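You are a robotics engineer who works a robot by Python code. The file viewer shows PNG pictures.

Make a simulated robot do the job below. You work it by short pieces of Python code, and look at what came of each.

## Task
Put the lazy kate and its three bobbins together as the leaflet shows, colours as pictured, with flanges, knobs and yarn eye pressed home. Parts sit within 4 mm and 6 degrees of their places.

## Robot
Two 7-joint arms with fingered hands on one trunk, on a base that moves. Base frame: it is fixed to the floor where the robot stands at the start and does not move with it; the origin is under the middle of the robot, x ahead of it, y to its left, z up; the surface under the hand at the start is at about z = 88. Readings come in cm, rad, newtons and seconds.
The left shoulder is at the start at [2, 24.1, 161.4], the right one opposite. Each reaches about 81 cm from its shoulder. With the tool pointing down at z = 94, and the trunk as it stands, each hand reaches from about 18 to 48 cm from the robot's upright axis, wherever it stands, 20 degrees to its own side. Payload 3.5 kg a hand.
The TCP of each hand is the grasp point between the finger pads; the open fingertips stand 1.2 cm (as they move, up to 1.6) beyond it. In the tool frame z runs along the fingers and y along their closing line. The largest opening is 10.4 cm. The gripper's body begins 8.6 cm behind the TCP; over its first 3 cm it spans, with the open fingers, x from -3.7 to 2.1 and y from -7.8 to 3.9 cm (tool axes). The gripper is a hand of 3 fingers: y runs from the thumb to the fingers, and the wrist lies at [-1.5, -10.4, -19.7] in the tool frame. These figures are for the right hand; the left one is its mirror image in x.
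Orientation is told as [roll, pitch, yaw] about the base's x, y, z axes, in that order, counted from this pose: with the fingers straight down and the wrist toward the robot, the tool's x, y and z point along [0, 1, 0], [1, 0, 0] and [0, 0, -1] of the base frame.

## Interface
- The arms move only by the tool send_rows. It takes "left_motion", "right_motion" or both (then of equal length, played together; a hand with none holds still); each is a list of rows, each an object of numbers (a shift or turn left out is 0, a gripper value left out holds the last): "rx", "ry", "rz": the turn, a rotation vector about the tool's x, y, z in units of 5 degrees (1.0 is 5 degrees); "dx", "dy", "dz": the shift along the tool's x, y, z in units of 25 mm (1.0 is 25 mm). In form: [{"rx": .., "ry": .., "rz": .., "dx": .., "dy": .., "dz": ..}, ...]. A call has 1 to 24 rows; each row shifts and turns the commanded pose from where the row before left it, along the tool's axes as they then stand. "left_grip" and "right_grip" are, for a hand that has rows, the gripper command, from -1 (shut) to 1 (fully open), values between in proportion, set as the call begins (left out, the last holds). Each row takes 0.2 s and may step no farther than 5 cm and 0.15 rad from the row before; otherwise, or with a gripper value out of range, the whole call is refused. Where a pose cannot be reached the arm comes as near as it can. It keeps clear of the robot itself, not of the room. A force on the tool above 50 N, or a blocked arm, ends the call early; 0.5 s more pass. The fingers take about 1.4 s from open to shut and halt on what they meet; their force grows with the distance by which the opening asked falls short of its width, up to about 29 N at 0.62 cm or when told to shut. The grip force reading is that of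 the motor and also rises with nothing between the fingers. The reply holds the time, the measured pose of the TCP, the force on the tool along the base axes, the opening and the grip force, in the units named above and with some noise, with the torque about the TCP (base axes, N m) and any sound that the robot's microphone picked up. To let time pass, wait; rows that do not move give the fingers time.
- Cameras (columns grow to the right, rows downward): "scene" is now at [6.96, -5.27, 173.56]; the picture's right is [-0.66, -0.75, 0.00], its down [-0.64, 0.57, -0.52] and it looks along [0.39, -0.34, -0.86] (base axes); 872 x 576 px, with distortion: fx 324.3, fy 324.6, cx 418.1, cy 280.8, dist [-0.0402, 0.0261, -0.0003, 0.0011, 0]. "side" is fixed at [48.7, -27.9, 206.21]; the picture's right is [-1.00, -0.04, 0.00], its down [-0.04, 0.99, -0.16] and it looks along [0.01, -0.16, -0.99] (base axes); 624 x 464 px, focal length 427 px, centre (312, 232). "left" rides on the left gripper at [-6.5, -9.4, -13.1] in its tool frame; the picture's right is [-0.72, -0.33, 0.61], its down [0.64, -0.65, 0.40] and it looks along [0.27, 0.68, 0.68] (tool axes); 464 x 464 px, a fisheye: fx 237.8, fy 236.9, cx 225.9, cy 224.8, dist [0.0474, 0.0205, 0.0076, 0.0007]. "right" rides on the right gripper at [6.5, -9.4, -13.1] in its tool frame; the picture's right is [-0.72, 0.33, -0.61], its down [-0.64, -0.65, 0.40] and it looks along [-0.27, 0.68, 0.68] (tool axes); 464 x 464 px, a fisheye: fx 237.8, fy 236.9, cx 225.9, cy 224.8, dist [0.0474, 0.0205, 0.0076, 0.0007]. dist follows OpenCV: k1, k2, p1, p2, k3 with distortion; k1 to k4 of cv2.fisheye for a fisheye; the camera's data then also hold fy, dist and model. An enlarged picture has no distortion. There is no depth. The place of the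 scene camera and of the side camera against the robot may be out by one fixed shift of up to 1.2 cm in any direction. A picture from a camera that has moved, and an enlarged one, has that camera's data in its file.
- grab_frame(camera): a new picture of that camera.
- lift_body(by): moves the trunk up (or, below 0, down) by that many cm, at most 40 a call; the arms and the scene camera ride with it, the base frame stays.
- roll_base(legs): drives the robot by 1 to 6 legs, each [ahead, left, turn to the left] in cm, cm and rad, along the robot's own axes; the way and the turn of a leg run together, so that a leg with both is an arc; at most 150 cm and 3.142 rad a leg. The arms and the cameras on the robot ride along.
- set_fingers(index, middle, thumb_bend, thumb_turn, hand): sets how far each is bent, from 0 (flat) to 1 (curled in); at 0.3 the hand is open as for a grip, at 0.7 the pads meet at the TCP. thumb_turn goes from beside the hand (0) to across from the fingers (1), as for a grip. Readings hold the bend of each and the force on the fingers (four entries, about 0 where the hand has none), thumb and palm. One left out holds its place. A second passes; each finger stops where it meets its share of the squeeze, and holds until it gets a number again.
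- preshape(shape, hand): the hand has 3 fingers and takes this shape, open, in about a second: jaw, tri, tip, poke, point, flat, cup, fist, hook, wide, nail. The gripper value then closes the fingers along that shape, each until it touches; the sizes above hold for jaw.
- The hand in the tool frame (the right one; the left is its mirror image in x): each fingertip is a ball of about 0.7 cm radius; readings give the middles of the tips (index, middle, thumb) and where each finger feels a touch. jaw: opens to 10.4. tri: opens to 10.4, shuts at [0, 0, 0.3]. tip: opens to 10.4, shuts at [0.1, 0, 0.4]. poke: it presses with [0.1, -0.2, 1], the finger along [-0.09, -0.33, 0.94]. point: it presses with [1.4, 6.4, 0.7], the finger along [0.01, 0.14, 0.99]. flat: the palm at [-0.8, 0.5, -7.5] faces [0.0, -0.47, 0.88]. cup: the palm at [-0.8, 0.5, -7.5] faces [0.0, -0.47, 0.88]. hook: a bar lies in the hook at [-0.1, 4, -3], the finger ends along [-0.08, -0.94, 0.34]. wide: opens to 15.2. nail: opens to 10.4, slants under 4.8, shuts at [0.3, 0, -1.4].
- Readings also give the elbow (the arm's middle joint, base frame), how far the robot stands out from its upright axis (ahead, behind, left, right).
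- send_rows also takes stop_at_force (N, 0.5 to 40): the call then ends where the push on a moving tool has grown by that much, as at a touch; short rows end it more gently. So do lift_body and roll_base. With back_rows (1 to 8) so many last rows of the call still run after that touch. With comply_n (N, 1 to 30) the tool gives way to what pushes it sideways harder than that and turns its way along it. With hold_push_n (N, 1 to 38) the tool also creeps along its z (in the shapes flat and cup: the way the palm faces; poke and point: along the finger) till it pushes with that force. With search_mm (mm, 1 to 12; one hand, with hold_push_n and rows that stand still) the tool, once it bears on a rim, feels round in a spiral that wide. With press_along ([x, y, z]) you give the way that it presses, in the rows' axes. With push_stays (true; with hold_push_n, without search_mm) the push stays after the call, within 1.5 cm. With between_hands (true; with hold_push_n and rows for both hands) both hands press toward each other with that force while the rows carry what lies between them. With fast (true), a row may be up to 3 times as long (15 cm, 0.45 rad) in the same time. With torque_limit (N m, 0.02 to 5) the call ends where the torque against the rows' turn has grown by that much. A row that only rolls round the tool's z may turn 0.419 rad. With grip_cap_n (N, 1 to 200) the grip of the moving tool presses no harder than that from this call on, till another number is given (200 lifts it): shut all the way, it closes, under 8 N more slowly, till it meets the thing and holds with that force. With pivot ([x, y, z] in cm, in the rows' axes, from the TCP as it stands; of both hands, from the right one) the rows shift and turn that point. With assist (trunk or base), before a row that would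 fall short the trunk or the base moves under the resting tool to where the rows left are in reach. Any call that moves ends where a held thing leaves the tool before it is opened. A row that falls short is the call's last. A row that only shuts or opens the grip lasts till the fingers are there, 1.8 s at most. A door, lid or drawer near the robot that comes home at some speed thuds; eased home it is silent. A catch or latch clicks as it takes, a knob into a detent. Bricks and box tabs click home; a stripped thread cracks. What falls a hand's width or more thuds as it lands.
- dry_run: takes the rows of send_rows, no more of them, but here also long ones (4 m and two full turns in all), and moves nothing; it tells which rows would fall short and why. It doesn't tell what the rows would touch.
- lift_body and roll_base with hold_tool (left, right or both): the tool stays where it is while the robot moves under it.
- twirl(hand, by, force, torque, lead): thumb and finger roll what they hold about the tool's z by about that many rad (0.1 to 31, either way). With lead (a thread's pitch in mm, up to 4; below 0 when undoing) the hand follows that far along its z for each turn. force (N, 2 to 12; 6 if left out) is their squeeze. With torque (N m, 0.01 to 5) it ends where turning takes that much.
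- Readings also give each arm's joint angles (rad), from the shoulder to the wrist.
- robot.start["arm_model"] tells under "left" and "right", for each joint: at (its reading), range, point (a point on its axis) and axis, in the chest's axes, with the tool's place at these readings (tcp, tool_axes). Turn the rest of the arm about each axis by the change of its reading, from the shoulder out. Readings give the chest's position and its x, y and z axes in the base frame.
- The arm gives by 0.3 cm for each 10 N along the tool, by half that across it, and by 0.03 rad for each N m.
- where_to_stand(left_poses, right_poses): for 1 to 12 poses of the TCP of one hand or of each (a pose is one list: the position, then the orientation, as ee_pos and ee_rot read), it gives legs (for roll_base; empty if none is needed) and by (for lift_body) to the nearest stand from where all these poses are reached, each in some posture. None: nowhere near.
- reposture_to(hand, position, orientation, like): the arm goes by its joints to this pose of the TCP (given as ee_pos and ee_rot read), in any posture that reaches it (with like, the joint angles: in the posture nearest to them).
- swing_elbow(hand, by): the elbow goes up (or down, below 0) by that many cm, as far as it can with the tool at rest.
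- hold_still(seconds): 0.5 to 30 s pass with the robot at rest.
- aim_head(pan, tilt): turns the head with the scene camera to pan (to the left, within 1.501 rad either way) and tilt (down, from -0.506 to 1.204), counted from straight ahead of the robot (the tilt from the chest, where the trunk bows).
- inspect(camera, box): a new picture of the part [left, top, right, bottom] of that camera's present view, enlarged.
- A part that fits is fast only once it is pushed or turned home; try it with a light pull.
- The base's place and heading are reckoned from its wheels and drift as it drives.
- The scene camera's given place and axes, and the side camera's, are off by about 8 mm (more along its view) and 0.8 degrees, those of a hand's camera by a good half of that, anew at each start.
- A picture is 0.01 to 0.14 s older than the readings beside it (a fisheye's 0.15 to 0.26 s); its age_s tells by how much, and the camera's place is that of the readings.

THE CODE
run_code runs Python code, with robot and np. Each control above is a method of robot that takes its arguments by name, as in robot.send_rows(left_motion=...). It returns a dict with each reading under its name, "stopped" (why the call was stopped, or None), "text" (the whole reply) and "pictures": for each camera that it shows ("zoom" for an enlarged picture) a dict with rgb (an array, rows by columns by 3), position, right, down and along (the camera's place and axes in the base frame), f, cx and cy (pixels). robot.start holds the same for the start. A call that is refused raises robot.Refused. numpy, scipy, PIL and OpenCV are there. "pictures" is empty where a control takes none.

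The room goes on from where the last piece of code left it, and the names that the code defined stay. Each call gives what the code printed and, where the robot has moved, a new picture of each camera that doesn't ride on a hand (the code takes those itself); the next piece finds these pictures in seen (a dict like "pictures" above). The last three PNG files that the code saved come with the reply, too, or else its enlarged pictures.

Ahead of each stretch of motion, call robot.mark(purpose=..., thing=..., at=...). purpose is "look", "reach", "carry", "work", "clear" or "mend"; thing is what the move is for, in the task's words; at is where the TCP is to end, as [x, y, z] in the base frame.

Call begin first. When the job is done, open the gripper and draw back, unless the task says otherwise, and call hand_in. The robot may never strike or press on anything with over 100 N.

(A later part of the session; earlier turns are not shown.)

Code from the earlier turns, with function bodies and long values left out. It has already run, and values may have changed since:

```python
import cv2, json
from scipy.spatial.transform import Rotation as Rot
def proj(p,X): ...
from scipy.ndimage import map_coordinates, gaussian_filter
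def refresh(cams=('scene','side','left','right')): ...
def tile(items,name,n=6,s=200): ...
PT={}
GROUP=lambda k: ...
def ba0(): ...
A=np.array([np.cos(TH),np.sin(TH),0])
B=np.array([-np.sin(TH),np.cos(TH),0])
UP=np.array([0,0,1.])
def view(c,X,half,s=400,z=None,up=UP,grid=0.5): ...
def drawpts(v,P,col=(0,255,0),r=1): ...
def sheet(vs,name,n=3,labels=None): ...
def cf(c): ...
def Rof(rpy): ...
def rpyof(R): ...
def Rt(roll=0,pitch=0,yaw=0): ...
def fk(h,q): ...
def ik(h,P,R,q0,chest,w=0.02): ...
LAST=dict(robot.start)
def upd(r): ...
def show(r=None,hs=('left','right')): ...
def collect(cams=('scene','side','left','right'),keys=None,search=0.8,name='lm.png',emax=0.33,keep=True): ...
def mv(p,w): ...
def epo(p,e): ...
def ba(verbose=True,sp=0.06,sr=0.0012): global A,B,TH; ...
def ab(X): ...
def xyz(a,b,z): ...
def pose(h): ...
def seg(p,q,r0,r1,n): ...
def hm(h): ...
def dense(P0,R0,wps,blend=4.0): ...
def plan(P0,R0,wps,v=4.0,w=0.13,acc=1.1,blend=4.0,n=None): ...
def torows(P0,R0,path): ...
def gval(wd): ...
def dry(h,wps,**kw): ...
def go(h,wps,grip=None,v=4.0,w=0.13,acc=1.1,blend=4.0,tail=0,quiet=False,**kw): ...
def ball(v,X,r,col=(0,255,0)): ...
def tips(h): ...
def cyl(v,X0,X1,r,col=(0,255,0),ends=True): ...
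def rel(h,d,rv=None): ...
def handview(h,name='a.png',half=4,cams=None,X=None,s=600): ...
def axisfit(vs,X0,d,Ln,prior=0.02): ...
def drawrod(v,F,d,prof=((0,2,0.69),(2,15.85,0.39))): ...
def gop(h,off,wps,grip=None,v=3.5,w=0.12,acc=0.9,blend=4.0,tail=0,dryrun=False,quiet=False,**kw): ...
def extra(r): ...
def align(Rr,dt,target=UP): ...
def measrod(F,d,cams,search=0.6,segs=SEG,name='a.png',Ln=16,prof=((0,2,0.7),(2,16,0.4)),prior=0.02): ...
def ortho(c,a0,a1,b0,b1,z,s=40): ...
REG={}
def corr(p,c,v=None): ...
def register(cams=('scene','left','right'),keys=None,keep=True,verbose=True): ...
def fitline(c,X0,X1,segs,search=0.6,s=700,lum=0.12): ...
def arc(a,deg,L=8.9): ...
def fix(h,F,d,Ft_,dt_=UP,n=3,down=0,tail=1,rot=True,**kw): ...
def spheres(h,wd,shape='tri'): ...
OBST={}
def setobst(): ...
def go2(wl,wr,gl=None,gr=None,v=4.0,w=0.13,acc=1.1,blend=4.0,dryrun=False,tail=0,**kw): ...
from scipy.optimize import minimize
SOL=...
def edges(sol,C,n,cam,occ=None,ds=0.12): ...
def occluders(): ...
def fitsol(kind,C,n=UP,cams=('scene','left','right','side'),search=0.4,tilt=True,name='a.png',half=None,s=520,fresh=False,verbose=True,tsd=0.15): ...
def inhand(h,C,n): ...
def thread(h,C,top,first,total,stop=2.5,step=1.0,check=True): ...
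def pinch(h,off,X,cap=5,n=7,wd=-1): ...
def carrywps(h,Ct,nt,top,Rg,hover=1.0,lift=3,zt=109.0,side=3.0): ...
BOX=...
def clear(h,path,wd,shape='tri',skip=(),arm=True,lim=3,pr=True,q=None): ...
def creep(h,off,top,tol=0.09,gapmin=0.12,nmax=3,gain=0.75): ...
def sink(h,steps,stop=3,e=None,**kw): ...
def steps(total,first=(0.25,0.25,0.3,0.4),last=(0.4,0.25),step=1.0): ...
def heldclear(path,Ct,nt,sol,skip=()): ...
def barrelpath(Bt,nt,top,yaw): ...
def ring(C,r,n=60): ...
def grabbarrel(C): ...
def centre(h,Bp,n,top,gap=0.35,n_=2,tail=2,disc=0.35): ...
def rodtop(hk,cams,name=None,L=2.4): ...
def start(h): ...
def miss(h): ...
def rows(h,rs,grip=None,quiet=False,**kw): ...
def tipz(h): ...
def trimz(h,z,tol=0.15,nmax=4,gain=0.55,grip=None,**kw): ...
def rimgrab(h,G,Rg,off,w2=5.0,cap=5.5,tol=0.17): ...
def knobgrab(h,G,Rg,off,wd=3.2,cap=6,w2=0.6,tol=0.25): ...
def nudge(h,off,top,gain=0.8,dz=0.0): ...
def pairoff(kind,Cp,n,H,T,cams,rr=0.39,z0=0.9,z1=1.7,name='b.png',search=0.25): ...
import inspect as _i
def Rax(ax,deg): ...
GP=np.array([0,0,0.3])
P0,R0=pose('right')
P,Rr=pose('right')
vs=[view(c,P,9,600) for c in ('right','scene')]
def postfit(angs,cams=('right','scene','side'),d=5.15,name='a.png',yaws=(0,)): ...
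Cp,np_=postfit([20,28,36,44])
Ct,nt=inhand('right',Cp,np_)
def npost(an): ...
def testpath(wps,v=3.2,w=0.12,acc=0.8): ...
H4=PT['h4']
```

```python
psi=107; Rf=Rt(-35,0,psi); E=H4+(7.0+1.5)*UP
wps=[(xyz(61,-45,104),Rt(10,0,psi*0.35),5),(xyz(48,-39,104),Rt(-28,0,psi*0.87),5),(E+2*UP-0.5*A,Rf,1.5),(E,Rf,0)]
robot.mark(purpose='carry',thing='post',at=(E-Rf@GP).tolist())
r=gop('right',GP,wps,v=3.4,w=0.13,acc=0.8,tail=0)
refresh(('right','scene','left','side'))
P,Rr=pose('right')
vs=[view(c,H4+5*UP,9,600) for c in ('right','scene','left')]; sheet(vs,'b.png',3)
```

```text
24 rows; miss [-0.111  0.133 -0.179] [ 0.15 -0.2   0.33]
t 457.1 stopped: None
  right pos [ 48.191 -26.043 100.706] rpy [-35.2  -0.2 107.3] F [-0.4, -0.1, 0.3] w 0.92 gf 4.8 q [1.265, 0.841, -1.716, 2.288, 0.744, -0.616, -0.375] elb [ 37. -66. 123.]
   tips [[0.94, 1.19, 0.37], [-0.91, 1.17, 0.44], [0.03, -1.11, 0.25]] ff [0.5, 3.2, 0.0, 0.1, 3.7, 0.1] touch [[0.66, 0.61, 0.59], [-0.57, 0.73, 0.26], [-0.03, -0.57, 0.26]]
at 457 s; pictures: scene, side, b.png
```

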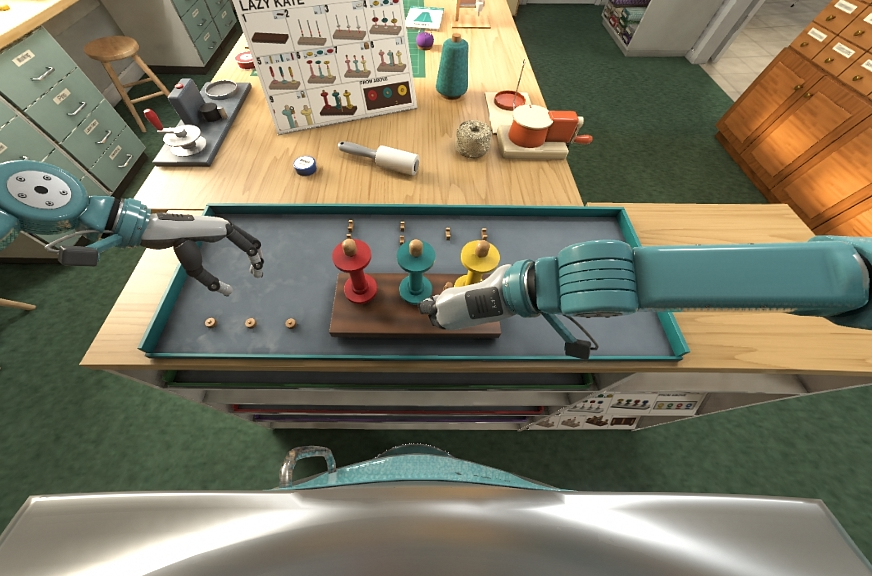

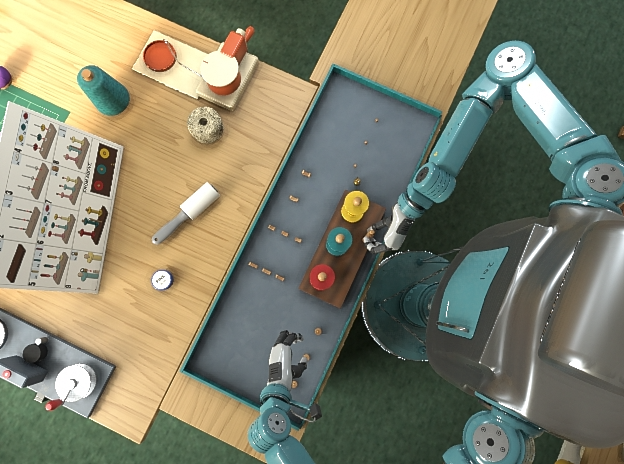

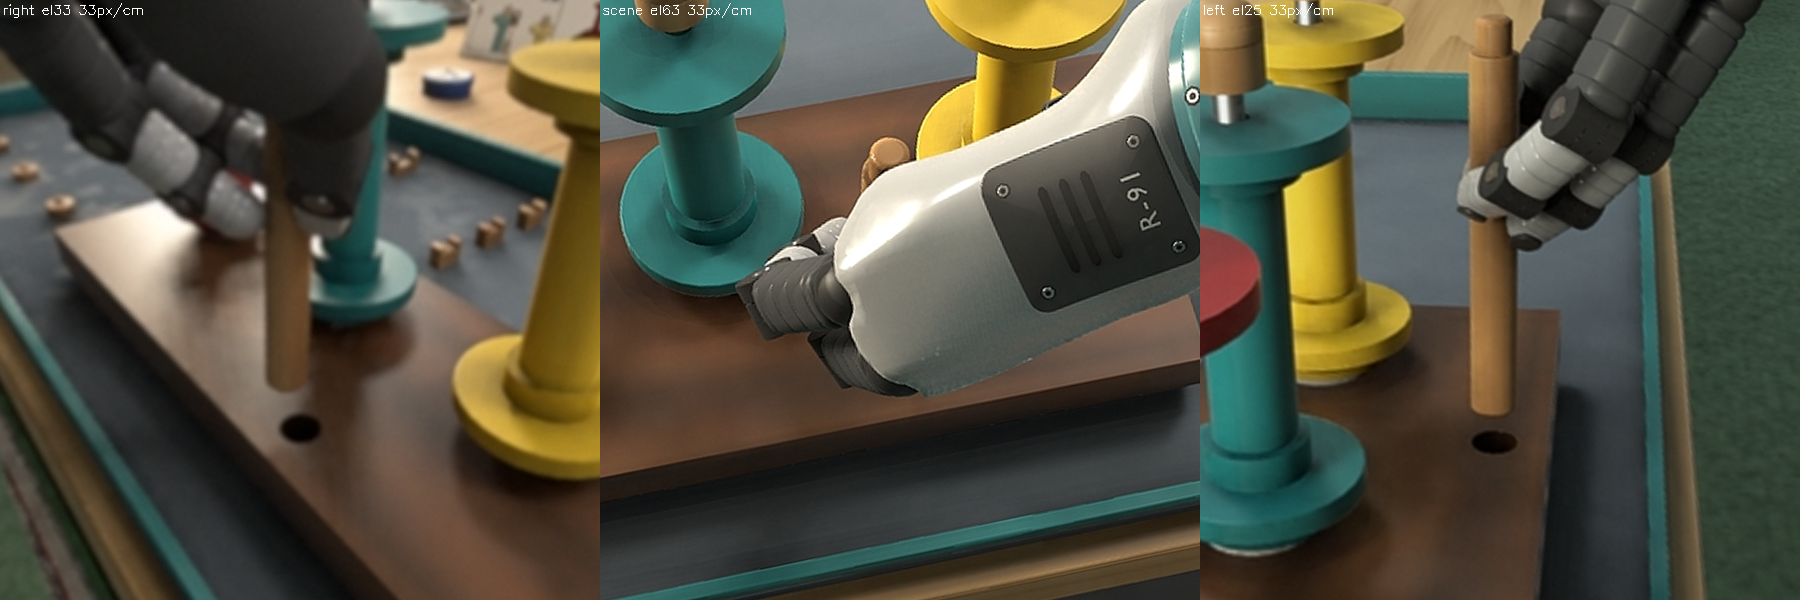

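```python
register(('right','left')) if 'cams' in _i.signature(register).parameters else None
print(REG)
P,Rr=pose('right')
Cp,np_,vs=fitsol('post',P+Rr@(np.array([0,0.08,0.35])+5.1*npost(35)),Rr@npost(35),cams=('right','left','scene','side'),tilt=True,search=0.3,name='a.png',half=7.5,s=600)
Ct,nt=inhand('right',Cp,np_); print(Ct,nt,np.degrees(np.arctan2(-nt[0],-nt[2])),'low end',ab(Cp-12.2*np_),ab(H4))
```

```text
reg ['right:1 e0.003 s0.19', 'left:1 e0.001 s0.09']
{'right': (array([ 20.52, -51.24, 107.17]), array([ 0.675,  0.62 , -0.4  ]), array([ 0.091,  0.078,  0.145,  0.001, -0.001,  0.   ])), 'left': (array([ 46.95,  -5.92, 115.1 ]), array([ 0.212, -0.652, -0.728]), array([-0.071,  0.04 , -0.029,  0.001,  0.001, -0.001]))}
post C [ 48.457 -25.87  105.692] tilt deg [ 0.  -2.6] score 0.176 [('right', 195), ('left', 318), ('side', 265)]
[-3.121  0.101 -3.899] [-0.565 -0.04  -0.824] 34.431406647311874 low end [ 48.453 -25.322  93.504] [ 48.467 -26.125  92.14 ]
at 457 s; pictures: a.png
```

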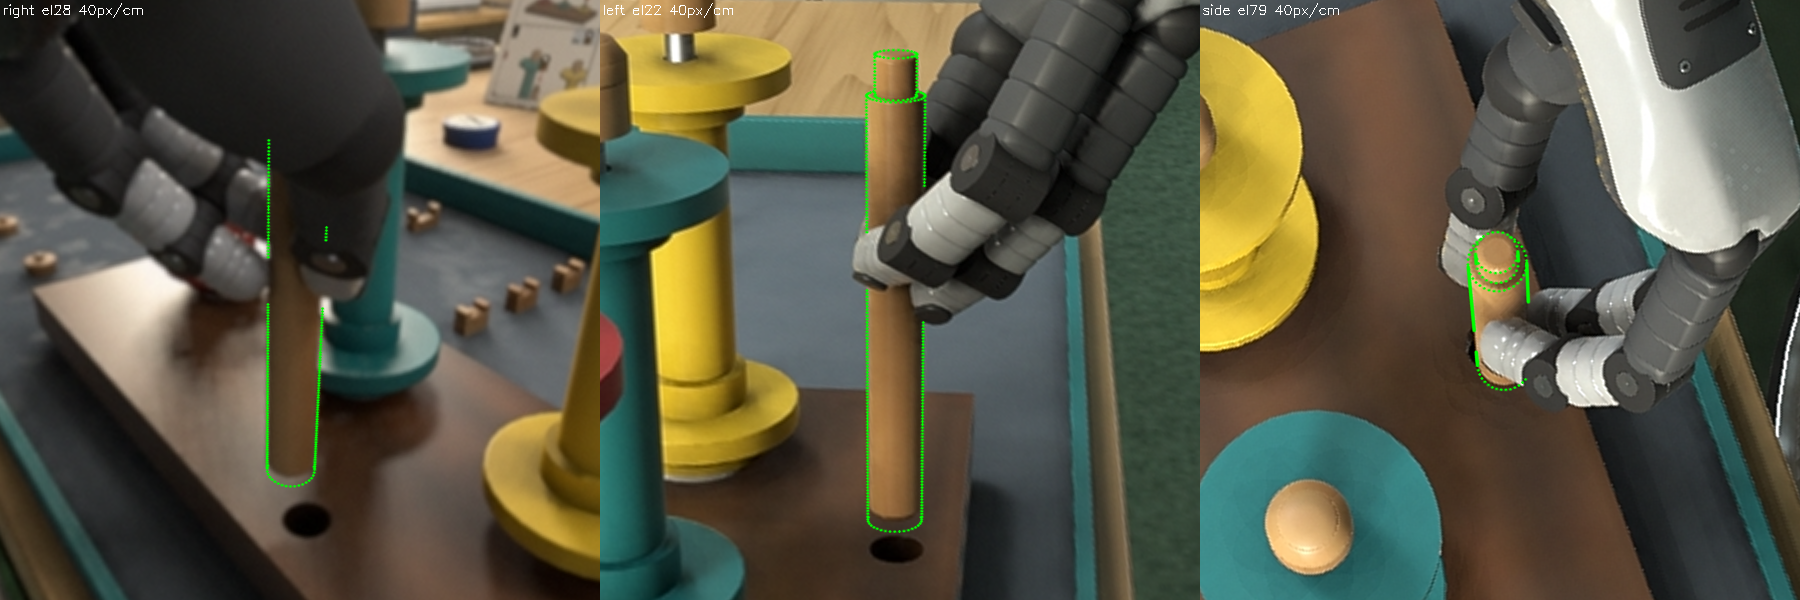

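```python
for L in (11.8,11.9,12.0):
    sol={'st':[(-0.9,-0.05,0.48),(-L+0.05,-1.1,0.69)],'hole':0.0}
    C_,n_,vs=fitsol(sol,Cp,np_,cams=('right','left','side'),tilt=True,search=0.15,name=None,half=7.0,s=640)
    print(L,'low',ab(C_-L*n_))
L=11.9; SOL['post']={'st':[(-0.9,-0.05,0.48),(-L+0.05,-1.1,0.69)],'hole':0.0}
Cp,np_,vs=fitsol('post',Cp,np_,cams=('right','left','side'),tilt=True,search=0.15,name='a.png',half=7.0,s=640)
vs=[view(c,H4+1*UP,2.5,600) for c in ('right','left')]
for v in vs:
    X,_=edges(SOL['post'],Cp,np_,v['position'],occluders()); drawpts(v,X)
    t=np.linspace(0,6.283,60); drawpts(v,H4+0.72*(np.outer(np.cos(t),A)+np.outer(np.sin(t),B)))
sheet(vs,'b.png',2)
```

```text
C [ 48.45  -25.887 105.628] tilt deg [-0.  -2.5] score 0.191 [('right', 188), ('left', 305), ('side', 251)]
11.8 low [ 48.451 -25.365  93.839]
 C [ 48.454 -25.877 105.734] tilt deg [ 0.  -2.5] score 0.189 [('right', 188), ('left', 307), ('side', 253)]
11.9 low [ 48.451 -25.358  93.846]
 C [ 48.455 -25.87  105.811] tilt deg [ 0.  -2.4] score 0.191 [('right', 187), ('left', 309), ('side', 255)]
12.0 low [ 48.453 -25.366  93.821]
post C [ 48.454 -25.877 105.735] tilt deg [ 0.  -2.5] score 0.19 [('right', 188), ('left', 307), ('side', 253)]
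at 457 s; pictures: a.png, b.png
```

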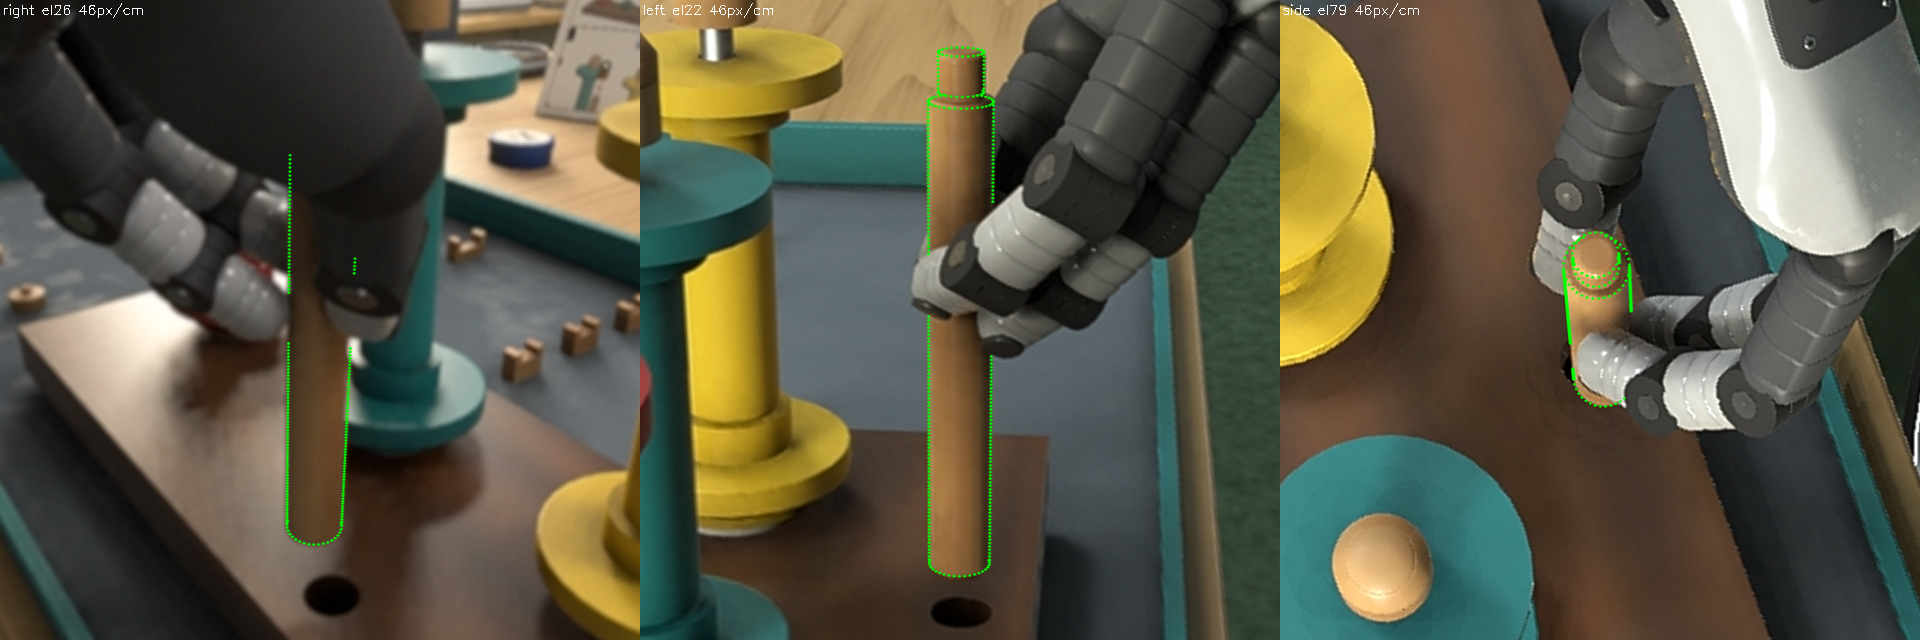

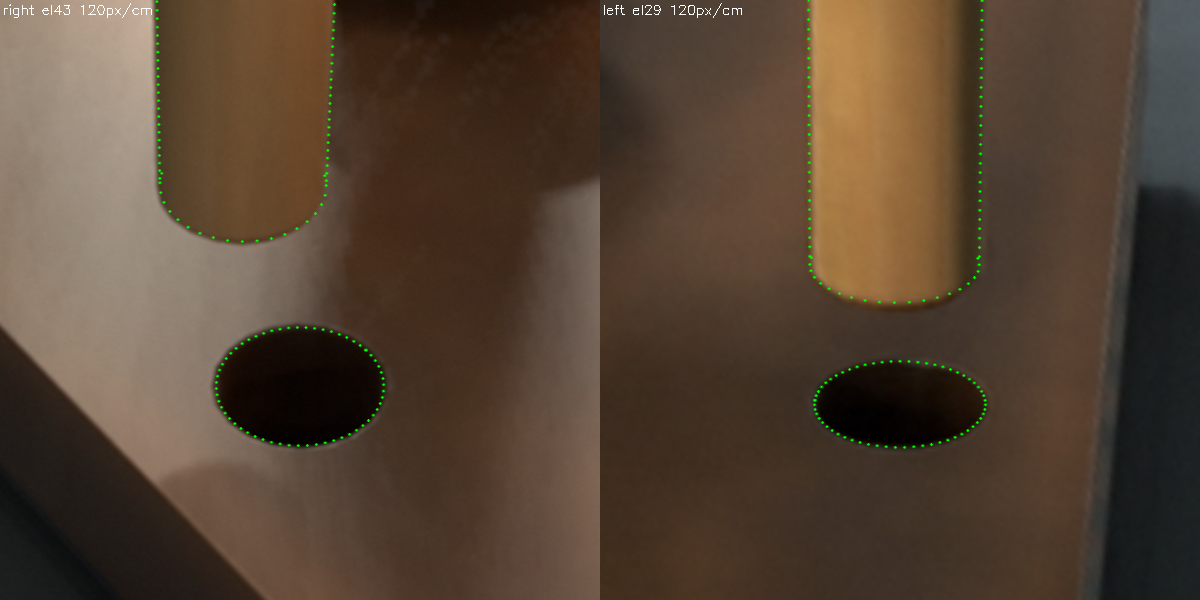

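```python
Bp=Cp-L*np_
off,dt,e,g=centre('right',Bp,np_,H4,gap=0.5,n_=3,tail=1)
def postcheck():
    global Cp,np_
    refresh(('right','left','scene','side'))
    P,Rr=pose('right'); Bq=P+Rr@off; nq=Rr@dt
    Cp,np_,vs=fitsol('post',Bq+L*nq,nq,cams=('right','left','side'),tilt=True,search=0.2,name='a.png',half=7.0,s=600)
    print('foot',ab(Cp-L*np_),'hole',ab(H4),'pred',ab(Bq))
    vs=[view(c,H4+0.5*UP,2.5,600) for c in ('right','left')]
    for v in vs:
        X,_=edges(SOL['post'],Cp,np_,v['position'],occluders()); drawpts(v,X)
        t=np.linspace(0,6.283,60); drawpts(v,H4+0.72*(np.outer(np.cos(t),A)+np.outer(np.sin(t),B)))
    sheet(vs,'b.png',2)
postcheck(); print(REG.keys())
```

```text
lateral [-0.004  0.014] gap 0.57 tilt [ 0.  -0.1]
post C [ 48.561 -26.032 104.754] tilt deg [-0.1 -0.1] score 0.166 [('right', 186), ('left', 309), ('side', 288)]
foot [ 48.59  -26.022  92.854] hole [ 48.467 -26.125  92.14 ] pred [ 48.47  -26.14   92.714]
dict_keys(['right', 'left'])
at 458 s; pictures: scene, side, a.png, b.png
```

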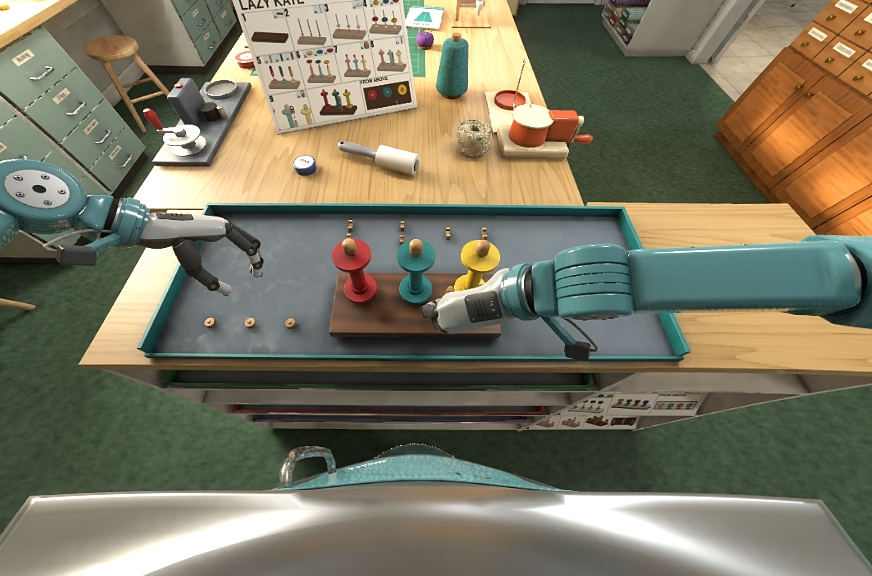

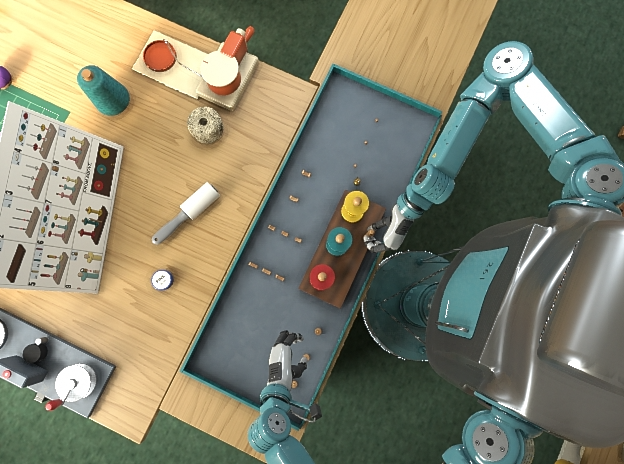

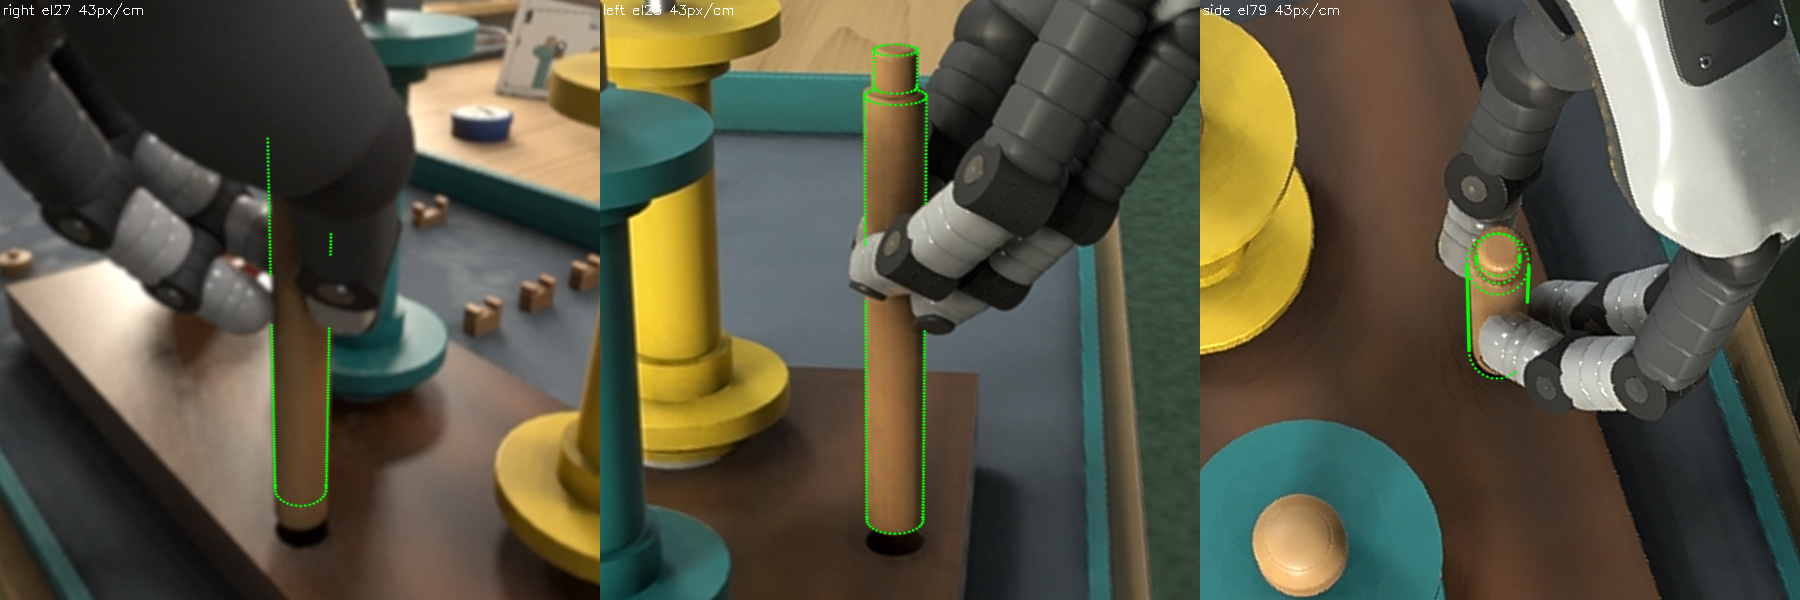

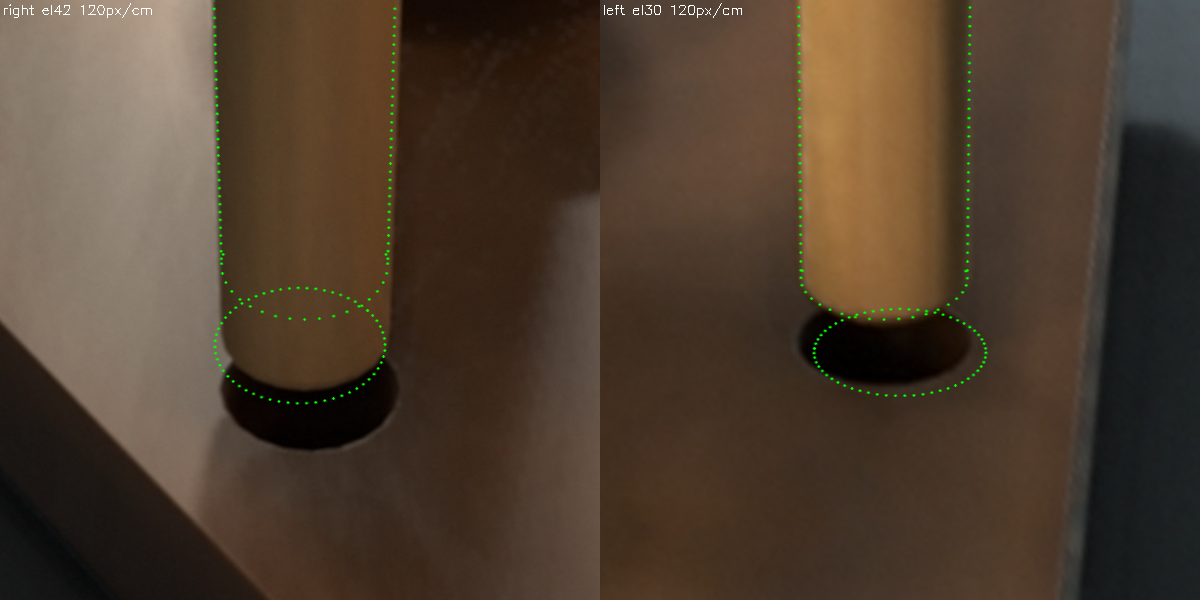

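```python
z0=ab(pose('right')[0])[2]
robot.mark(purpose='carry',thing='post',at=(pose('right')[0]-2.6*UP).tolist())
r=sink('right',[0.2,0.25,0.2,0.2,0.25,0.3,0.3,0.3,0.3,0.25,0.2,0.15,0.1],stop=3)
print('went down',z0-ab(pose('right')[0])[2])
refresh(('right','left','scene','side'))
Cp,np_,vs=fitsol('post',H4+(L-2)*UP,UP,cams=('left','side','right'),tilt=True,search=0.4,name='a.png',half=7.0,s=600)
```

```text
t 461.0 stopped: None
  right pos [ 48.261 -26.437  96.706] rpy [-34.4   2.1 107.3] F [-0.1, -0.1, 2.4] w 0.93 gf 5.1 q [1.206, 0.81, -1.763, 2.217, 0.654, -0.599, -0.375] elb [ 37. -65. 121.]
   tips [[0.94, 1.19, 0.37], [-0.87, 1.07, 0.31], [-0.06, -1.05, 0.31]] ff [1.4, 2.4, 0.1, 0.0, 3.0, 0.0] tq [0.06, -0.03, 0.02]
went down 2.8900000000000006
post C [ 48.577 -25.874 102.358] tilt deg [0.4 1.5] score 0.157 [('left', 303), ('side', 280), ('right', 171)]
at 461 s; pictures: scene, side, a.png
```

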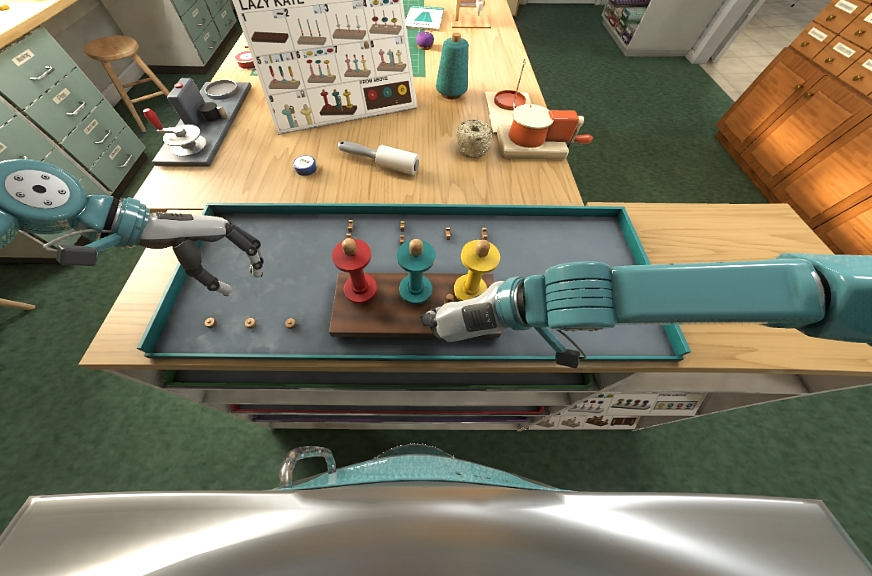

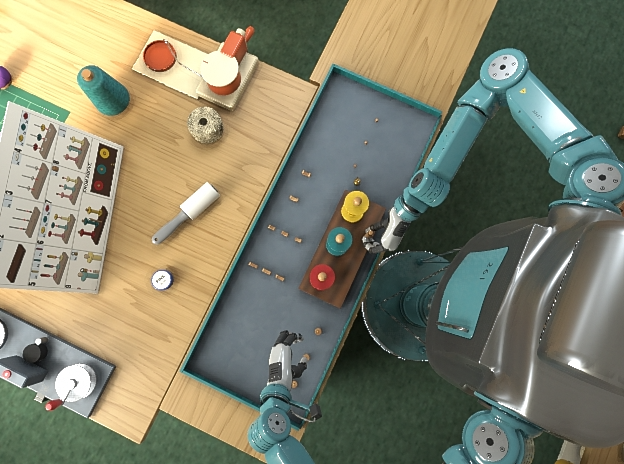

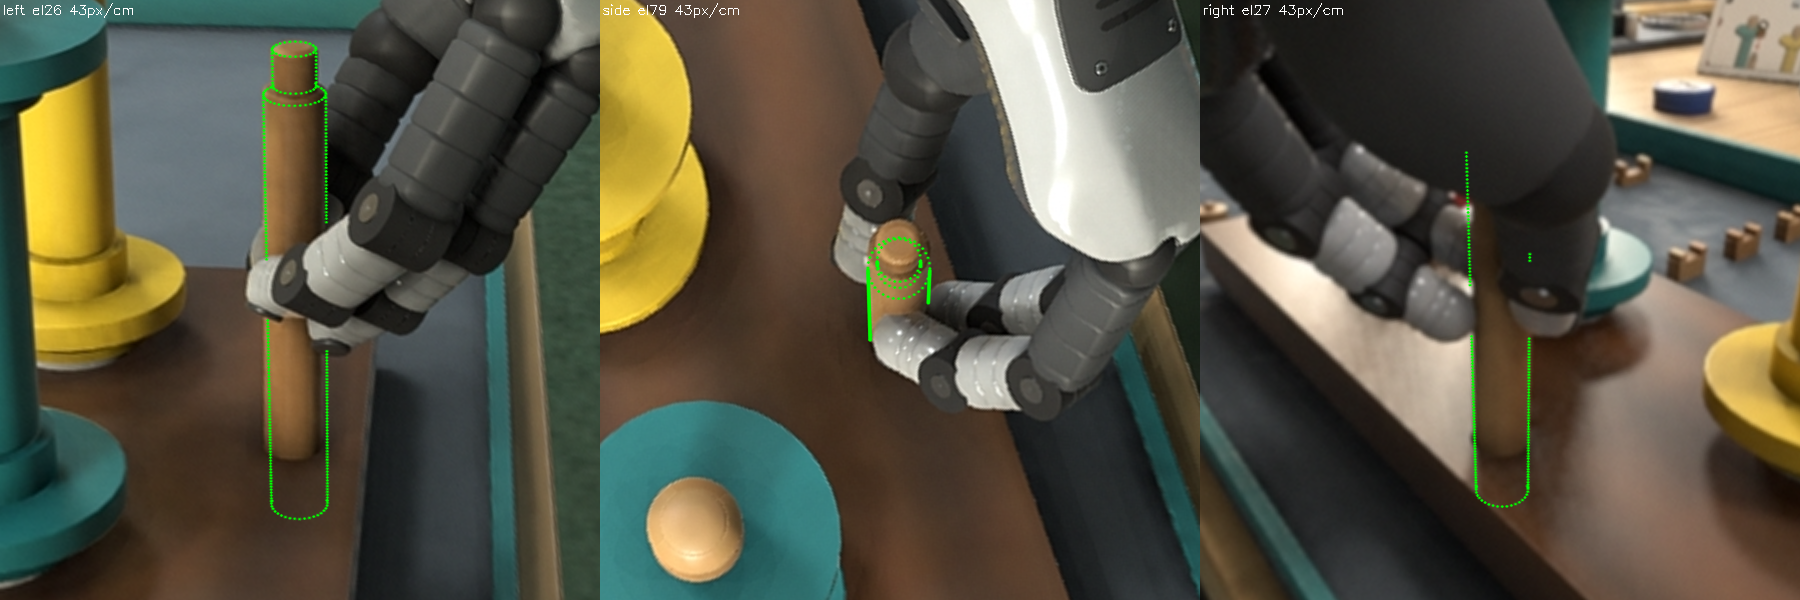

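```python
solv={'st':[(-0.9,-0.05,0.48),(-9.6,-1.1,0.69)],'hole':0.0}
C_,n_,vs=fitsol(solv,H4+(L-2)*UP,UP,cams=('left','side'),tilt=False,search=0.4,name=None,half=7.0,s=600)
E0=xyz(57.0,-40.1,91.0)
vs=[view(c,E0,3.5,700) for c in ('side','scene','left','right')]
sheet([v for v in vs if v is not None],'a.png',2)
```

```text
C [ 48.585 -25.84  102.359] tilt deg [0. 0.] score 0.171 [('left', 252), ('side', 249)]
at 461 s; pictures: a.png
```

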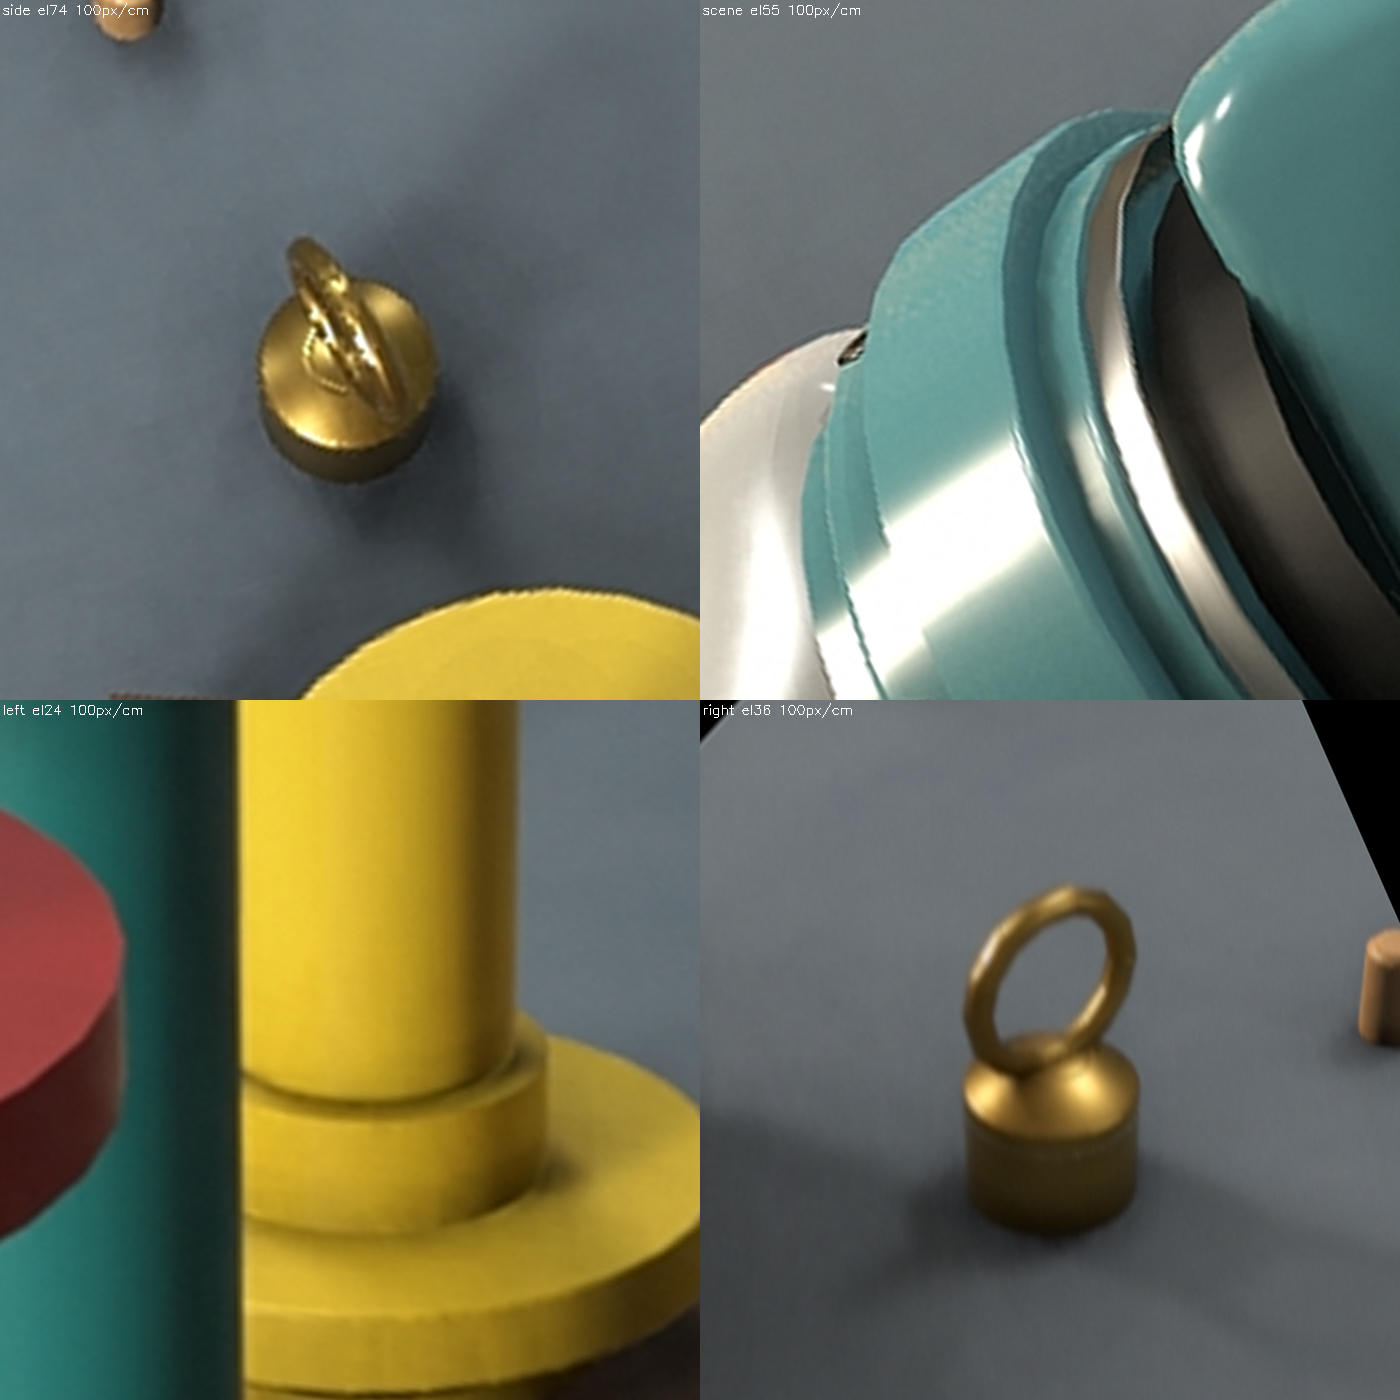

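```python
DIM=dict(r=0.9,h=1.2,hc=2.45,R=0.85,t=0.14)
def eyeedges(C,n,u,cam,occ=None,D=DIM):
    sol={'st':[(0.03,D['h'],D['r'])],'hole':0.0,'hid':[(D['h'],D['h']+0.12,0.72)]}
    X,T=edges(sol,C,n,cam,None,ds=0.1)
    th=np.linspace(-1.05,np.pi+1.05,50); c=C+D['hc']*n+D['R']*(np.outer(np.cos(th),u)+np.outer(np.sin(th),n)); tg=-np.outer(np.sin(th),u)+np.outer(np.cos(th),n)
    V=cam-c; V/=np.linalg.norm(V,axis=1)[:,None]; s=np.cross(tg,V); s/=np.linalg.norm(s,axis=1)[:,None]
    X=np.vstack([X,c+D['t']*s,c-D['t']*s]); T=np.vstack([T,tg,tg]); vis=np.ones(len(X),bool)
    if occ is not None:
        Dv=cam-X; Lc=np.linalg.norm(Dv,axis=1); Dv/=Lc[:,None]
        for o in occ:
            if np.linalg.norm(o[:3]-cam)<o[3]+1.5: continue
            t=np.clip(((o[:3]-X)*Dv).sum(1),0,Lc); vis&=np.linalg.norm(X+t[:,None]*Dv-o[:3],axis=1)>o[3]
    return X[vis],T[vis]
def uyaw(y): return np.cos(np.radians(y))*B-np.sin(np.radians(y))*A   # ring direction, turned to the left from the board's long axis
def yawof(u): return (np.degrees(np.arctan2(-(u@A),u@B))+90)%180-90
def fiteye(C,n,u,cams,search=0.4,ysearch=20,tilt=False,dims=False,name='a.png',half=3.0,s=600,free=0.0,verbose=True,useocc=True):
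    occ=occluders() if useocc else None; vs=[]; D=dict(DIM)
    for c in cams:
        v=view(c,C+1.7*n,half,s)
        if v is None: continue
        lg=np.log(v['rgb'].astype(float)+30); m=lg.mean(2,keepdims=True); im=np.concatenate([2.0*(lg-m),0.7*m],2); ok=cv2.erode((v['rgb'].sum(2)>0).astype(np.uint8),np.ones((11,11),np.uint8)); v['J']=[]
        for sg in(0.06,0.03,0.016):
            g=gaussian_filter(im,(sg*v['scale'],sg*v['scale'],0)); gy,gx=np.gradient(g,axis=(0,1)); k=(sg*v['scale'])**2*ok
            v['J'].append([(gx*gx).sum(2)*k,(gx*gy).sum(2)*k,(gy*gy).sum(2)*k])
        vs.append(v)
    def pts(v,C,n,u,D,oc):
        X,T=eyeedges(C,n,u,v['position'],oc,D); uv=proj(v,X); t=proj(v,X+0.01*T)-uv; t/=np.linalg.norm(t,axis=1)[:,None]+1e-12; return X,T,uv,np.c_[t[:,1],-t[:,0]]
    def sc(v,uv,nn,l):
        J=[map_coordinates(j,[uv[...,1],uv[...,0]],order=1,mode='constant') for j in v['J'][l]]; nx,ny=nn.T
        return ((np.maximum(J[0]*nx*nx+2*J[1]*nx*ny+J[2]*ny*ny,0)+1e-5)**0.3).sum(-1)
    t=np.arange(-search,search+1e-6,max(0.07,search/6)); Gd=np.stack(np.meshgrid(t,t,t),-1).reshape(-1,3); best=None
    for y in np.arange(-ysearch,ysearch+1e-6,5):
        uu=Rot.from_rotvec(np.radians(y)*n).apply(u); tot=0; N=0
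        for v in vs:
            X,T,uv,nn=pts(v,C,n,uu,D,occ); N+=len(X)
            if len(X): tot=tot+sc(v,uv[None]+(proj(v,C+Gd)-proj(v,C))[:,None],nn,0)
        if best is None or tot.max()/N>best[0]: best=(tot.max()/N,C+Gd[tot.argmax()],uu)
    _,C,u=best
    for l in(0,1,2):
        w=np.cross(n,u); pre=[pts(v,C,n,u,D,occ) for v in vs]; N=sum(len(p[0]) for p in pre); M=C+1.5*n
        def rot(x): return Rot.from_rotvec(x[3]*n/1.0+((x[4]*u+x[5]*w)/1.5 if tilt else 0)).as_matrix()
        def f(x):
            Rm=rot(x); return -sum(sc(v,proj(v,M+x[:3]+(p[0]-M)@Rm.T),p[3],l) for v,p in zip(vs,pre) if len(p[0]))/N
        k=6 if tilt else 4; st=[0.1,0.04,0.02][l]
        o=minimize(f,np.zeros(k),method='Nelder-Mead',options=dict(initial_simplex=np.vstack([np.zeros(k),st*np.eye(k)]),xatol=0.002,fatol=1e-5,maxfev=600))
        Rm=rot(o.x); C=M+o.x[:3]+Rm@(C-M); n=Rm@n; u=Rm@u
        if dims:
            ks=list(D)
            def g(x):
                DD=dict(zip(ks,x)); P_=[pts(v,C,n,u,DD,None) for v in vs]; return -sum(sc(v,p[2],p[3],l) for v,p in zip(vs,P_))/sum(len(p[0]) for p in P_)
            x0=np.array([D[k] for k in ks]); o2=minimize(g,x0,method='Nelder-Mead',options=dict(initial_simplex=np.vstack([x0,x0+0.04*np.eye(5)]),xatol=0.003,fatol=1e-5,maxfev=200)); D=dict(zip(ks,o2.x))
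    for v in vs: drawpts(v,eyeedges(C,n,u,v['position'],occ,D)[0])
    if name: sheet(vs,name,2 if len(vs)==4 else len(vs))
    if verbose: print('eye foot',ab(C),'tilt',np.degrees([n@A,n@B]).round(1),'ring yaw',round(yawof(u),1),'score',round(-o.fun,3),{k:round(float(x),2) for k,x in D.items()} if dims else '')
    return C,n,u,D
Ce,ne,ue,D_=fiteye(xyz(57.0,-40.1,89.25),UP,uyaw(45),('side','right'),search=0.5,ysearch=45,dims=True)
```

```text
eye foot [ 57.032 -40.107  89.328] tilt [0. 0.] ring yaw 33.4 score 0.269 {'r': 0.89, 'h': 1.19, 'hc': 2.46, 'R': 0.88, 't': 0.13}
at 461 s; pictures: a.png
```

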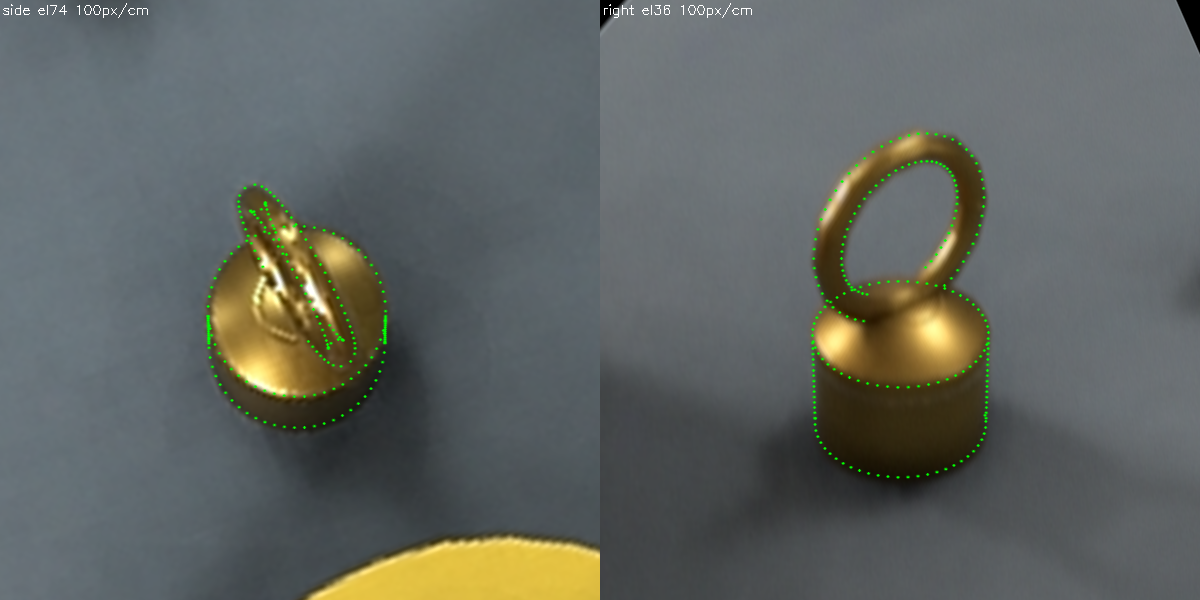

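```python
DIM.update(r=0.89,h=1.19,hc=2.46,R=0.88,t=0.13)
OBST['post']=(48.47,-26.13,92.0,102.3,0.72); OBST['eye']=(57.03,-40.11,89.2,92.85,1.0)
OBST['peg1']=(59.46,-44.1,89.2,90.7,0.4)
GE=np.array([0,0,0.33]); G=xyz(57.03,-40.11,90.15); Gp=H4+(101.2+0.85-92.14)*UP
for phi in (10,33,50,65,80):
    R1=Rt(0,0,phi); R2=Rt(0,0,phi-33.4)
    print(phi,'pick ',end=''); clear('right',[(G+8*UP-R1@GE,R1),(G+3*UP-R1@GE,R1),(G-R1@GE,R1)],3.2,skip=('eye',))
    print(phi,'place',end=''); clear('right',[(Gp+3*UP-R2@GE,R2),(Gp-R2@GE,R2)],3.2,skip=('post',))
```

```text
10 pick clearance {'floor': (0.18, 2, 30), 'board': (1.97, 2, 15), 'peg1': (2.45, 2, 22)} ik 0.0 [0.9, 0.87, -1.41, 1.97, 0.38, -1.05, 1.16]
10 placeclearance {'U3': (0.25, 1, 25), 'K3': (1.76, 1, 26), 'B3': (2.36, 1, 24), 'rod3': (2.37, 1, 26), 'U2': (2.38, 1, 16), 'B3t': (2.58, 1, 25)} ik 0.0 [1.44, 0.24, -1.75, 2.17, 0.82, -1.94, 2.29]
33 pick clearance {'floor': (0.18, 2, 30), 'board': (0.53, 2, 16)} ik 0.0 [1.01, 0.93, -1.51, 1.89, 0.67, -0.72, 0.67]
33 placeclearance {'U3': (0.94, 1, 25), 'U2': (0.98, 1, 17), 'K3': (2.67, 1, 26), 'K2': (2.73, 1, 18), 'B3': (2.97, 1, 24)} ik 0.0 [1.06, 0.4, -1.42, 2.29, 0.44, -1.92, 1.58]
50 pick clearance {'board': (-0.25, 2, 16), 'floor': (0.18, 2, 30), 'U3': (2.84, 0, 19), 'L3': (2.85, 2, 18)} ik 0.0 [1.14, 0.94, -1.63, 1.79, 1.09, -0.56, 0.12]
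50 placeclearance {'U2': (0.34, 1, 17), 'K2': (1.91, 1, 18), 'U3': (1.95, 1, 24), 'B2': (2.43, 1, 16), 'rod2': (2.52, 1, 18), 'B2t': (2.68, 1, 17)} ik 0.0 [0.97, 0.5, -1.31, 2.33, 0.44, -1.71, 1.23]
65 pick clearance {'board': (-0.59, 2, 16), 'floor': (0.18, 2, 30), 'L3': (1.86, 2, 18), 'U3': (2.0, 0, 19), 'peg1': (2.68, 2, 31)} ik 0.0 [1.12, 0.91, -1.57, 1.68, 1.51, -0.61, -0.5]
65 placeclearance {'U2': (0.27, 1, 17), 'K2': (1.77, 1, 18), 'rod2': (2.38, 1, 18), 'B2': (2.38, 1, 16), 'B2t': (2.59, 1, 17), 'U3': (2.93, 1, 24)} ik 0.0 [1.09, 0.61, -1.39, 2.33, 0.58, -1.44, 1.06]
80 pick clearance {'board': (-0.67, 2, 16), 'floor': (0.18, 2, 30), 'L3': (1.18, 2, 18), 'U3': (1.44, 0, 19), 'peg1': (1.86, 2, 31), 'L3h': (2.68, 2, 18), 'B3': (2.96, 0, 18)} ik 0.0 [1.06, 0.85, -1.43, 1.55, 1.73, -0.81, -0.95]
80 placeclearance {'U2': (0.25, 1, 25), 'K2': (1.76, 1, 26), 'rod2': (2.37, 1, 26), 'B2': (2.37, 1, 24), 'B2t': (2.58, 1, 25)} ik 0.0 [1.19, 0.69, -1.46, 2.29, 0.74, -1.19, 0.82]
at 461 s; pictures: none, as the robot has not moved
```

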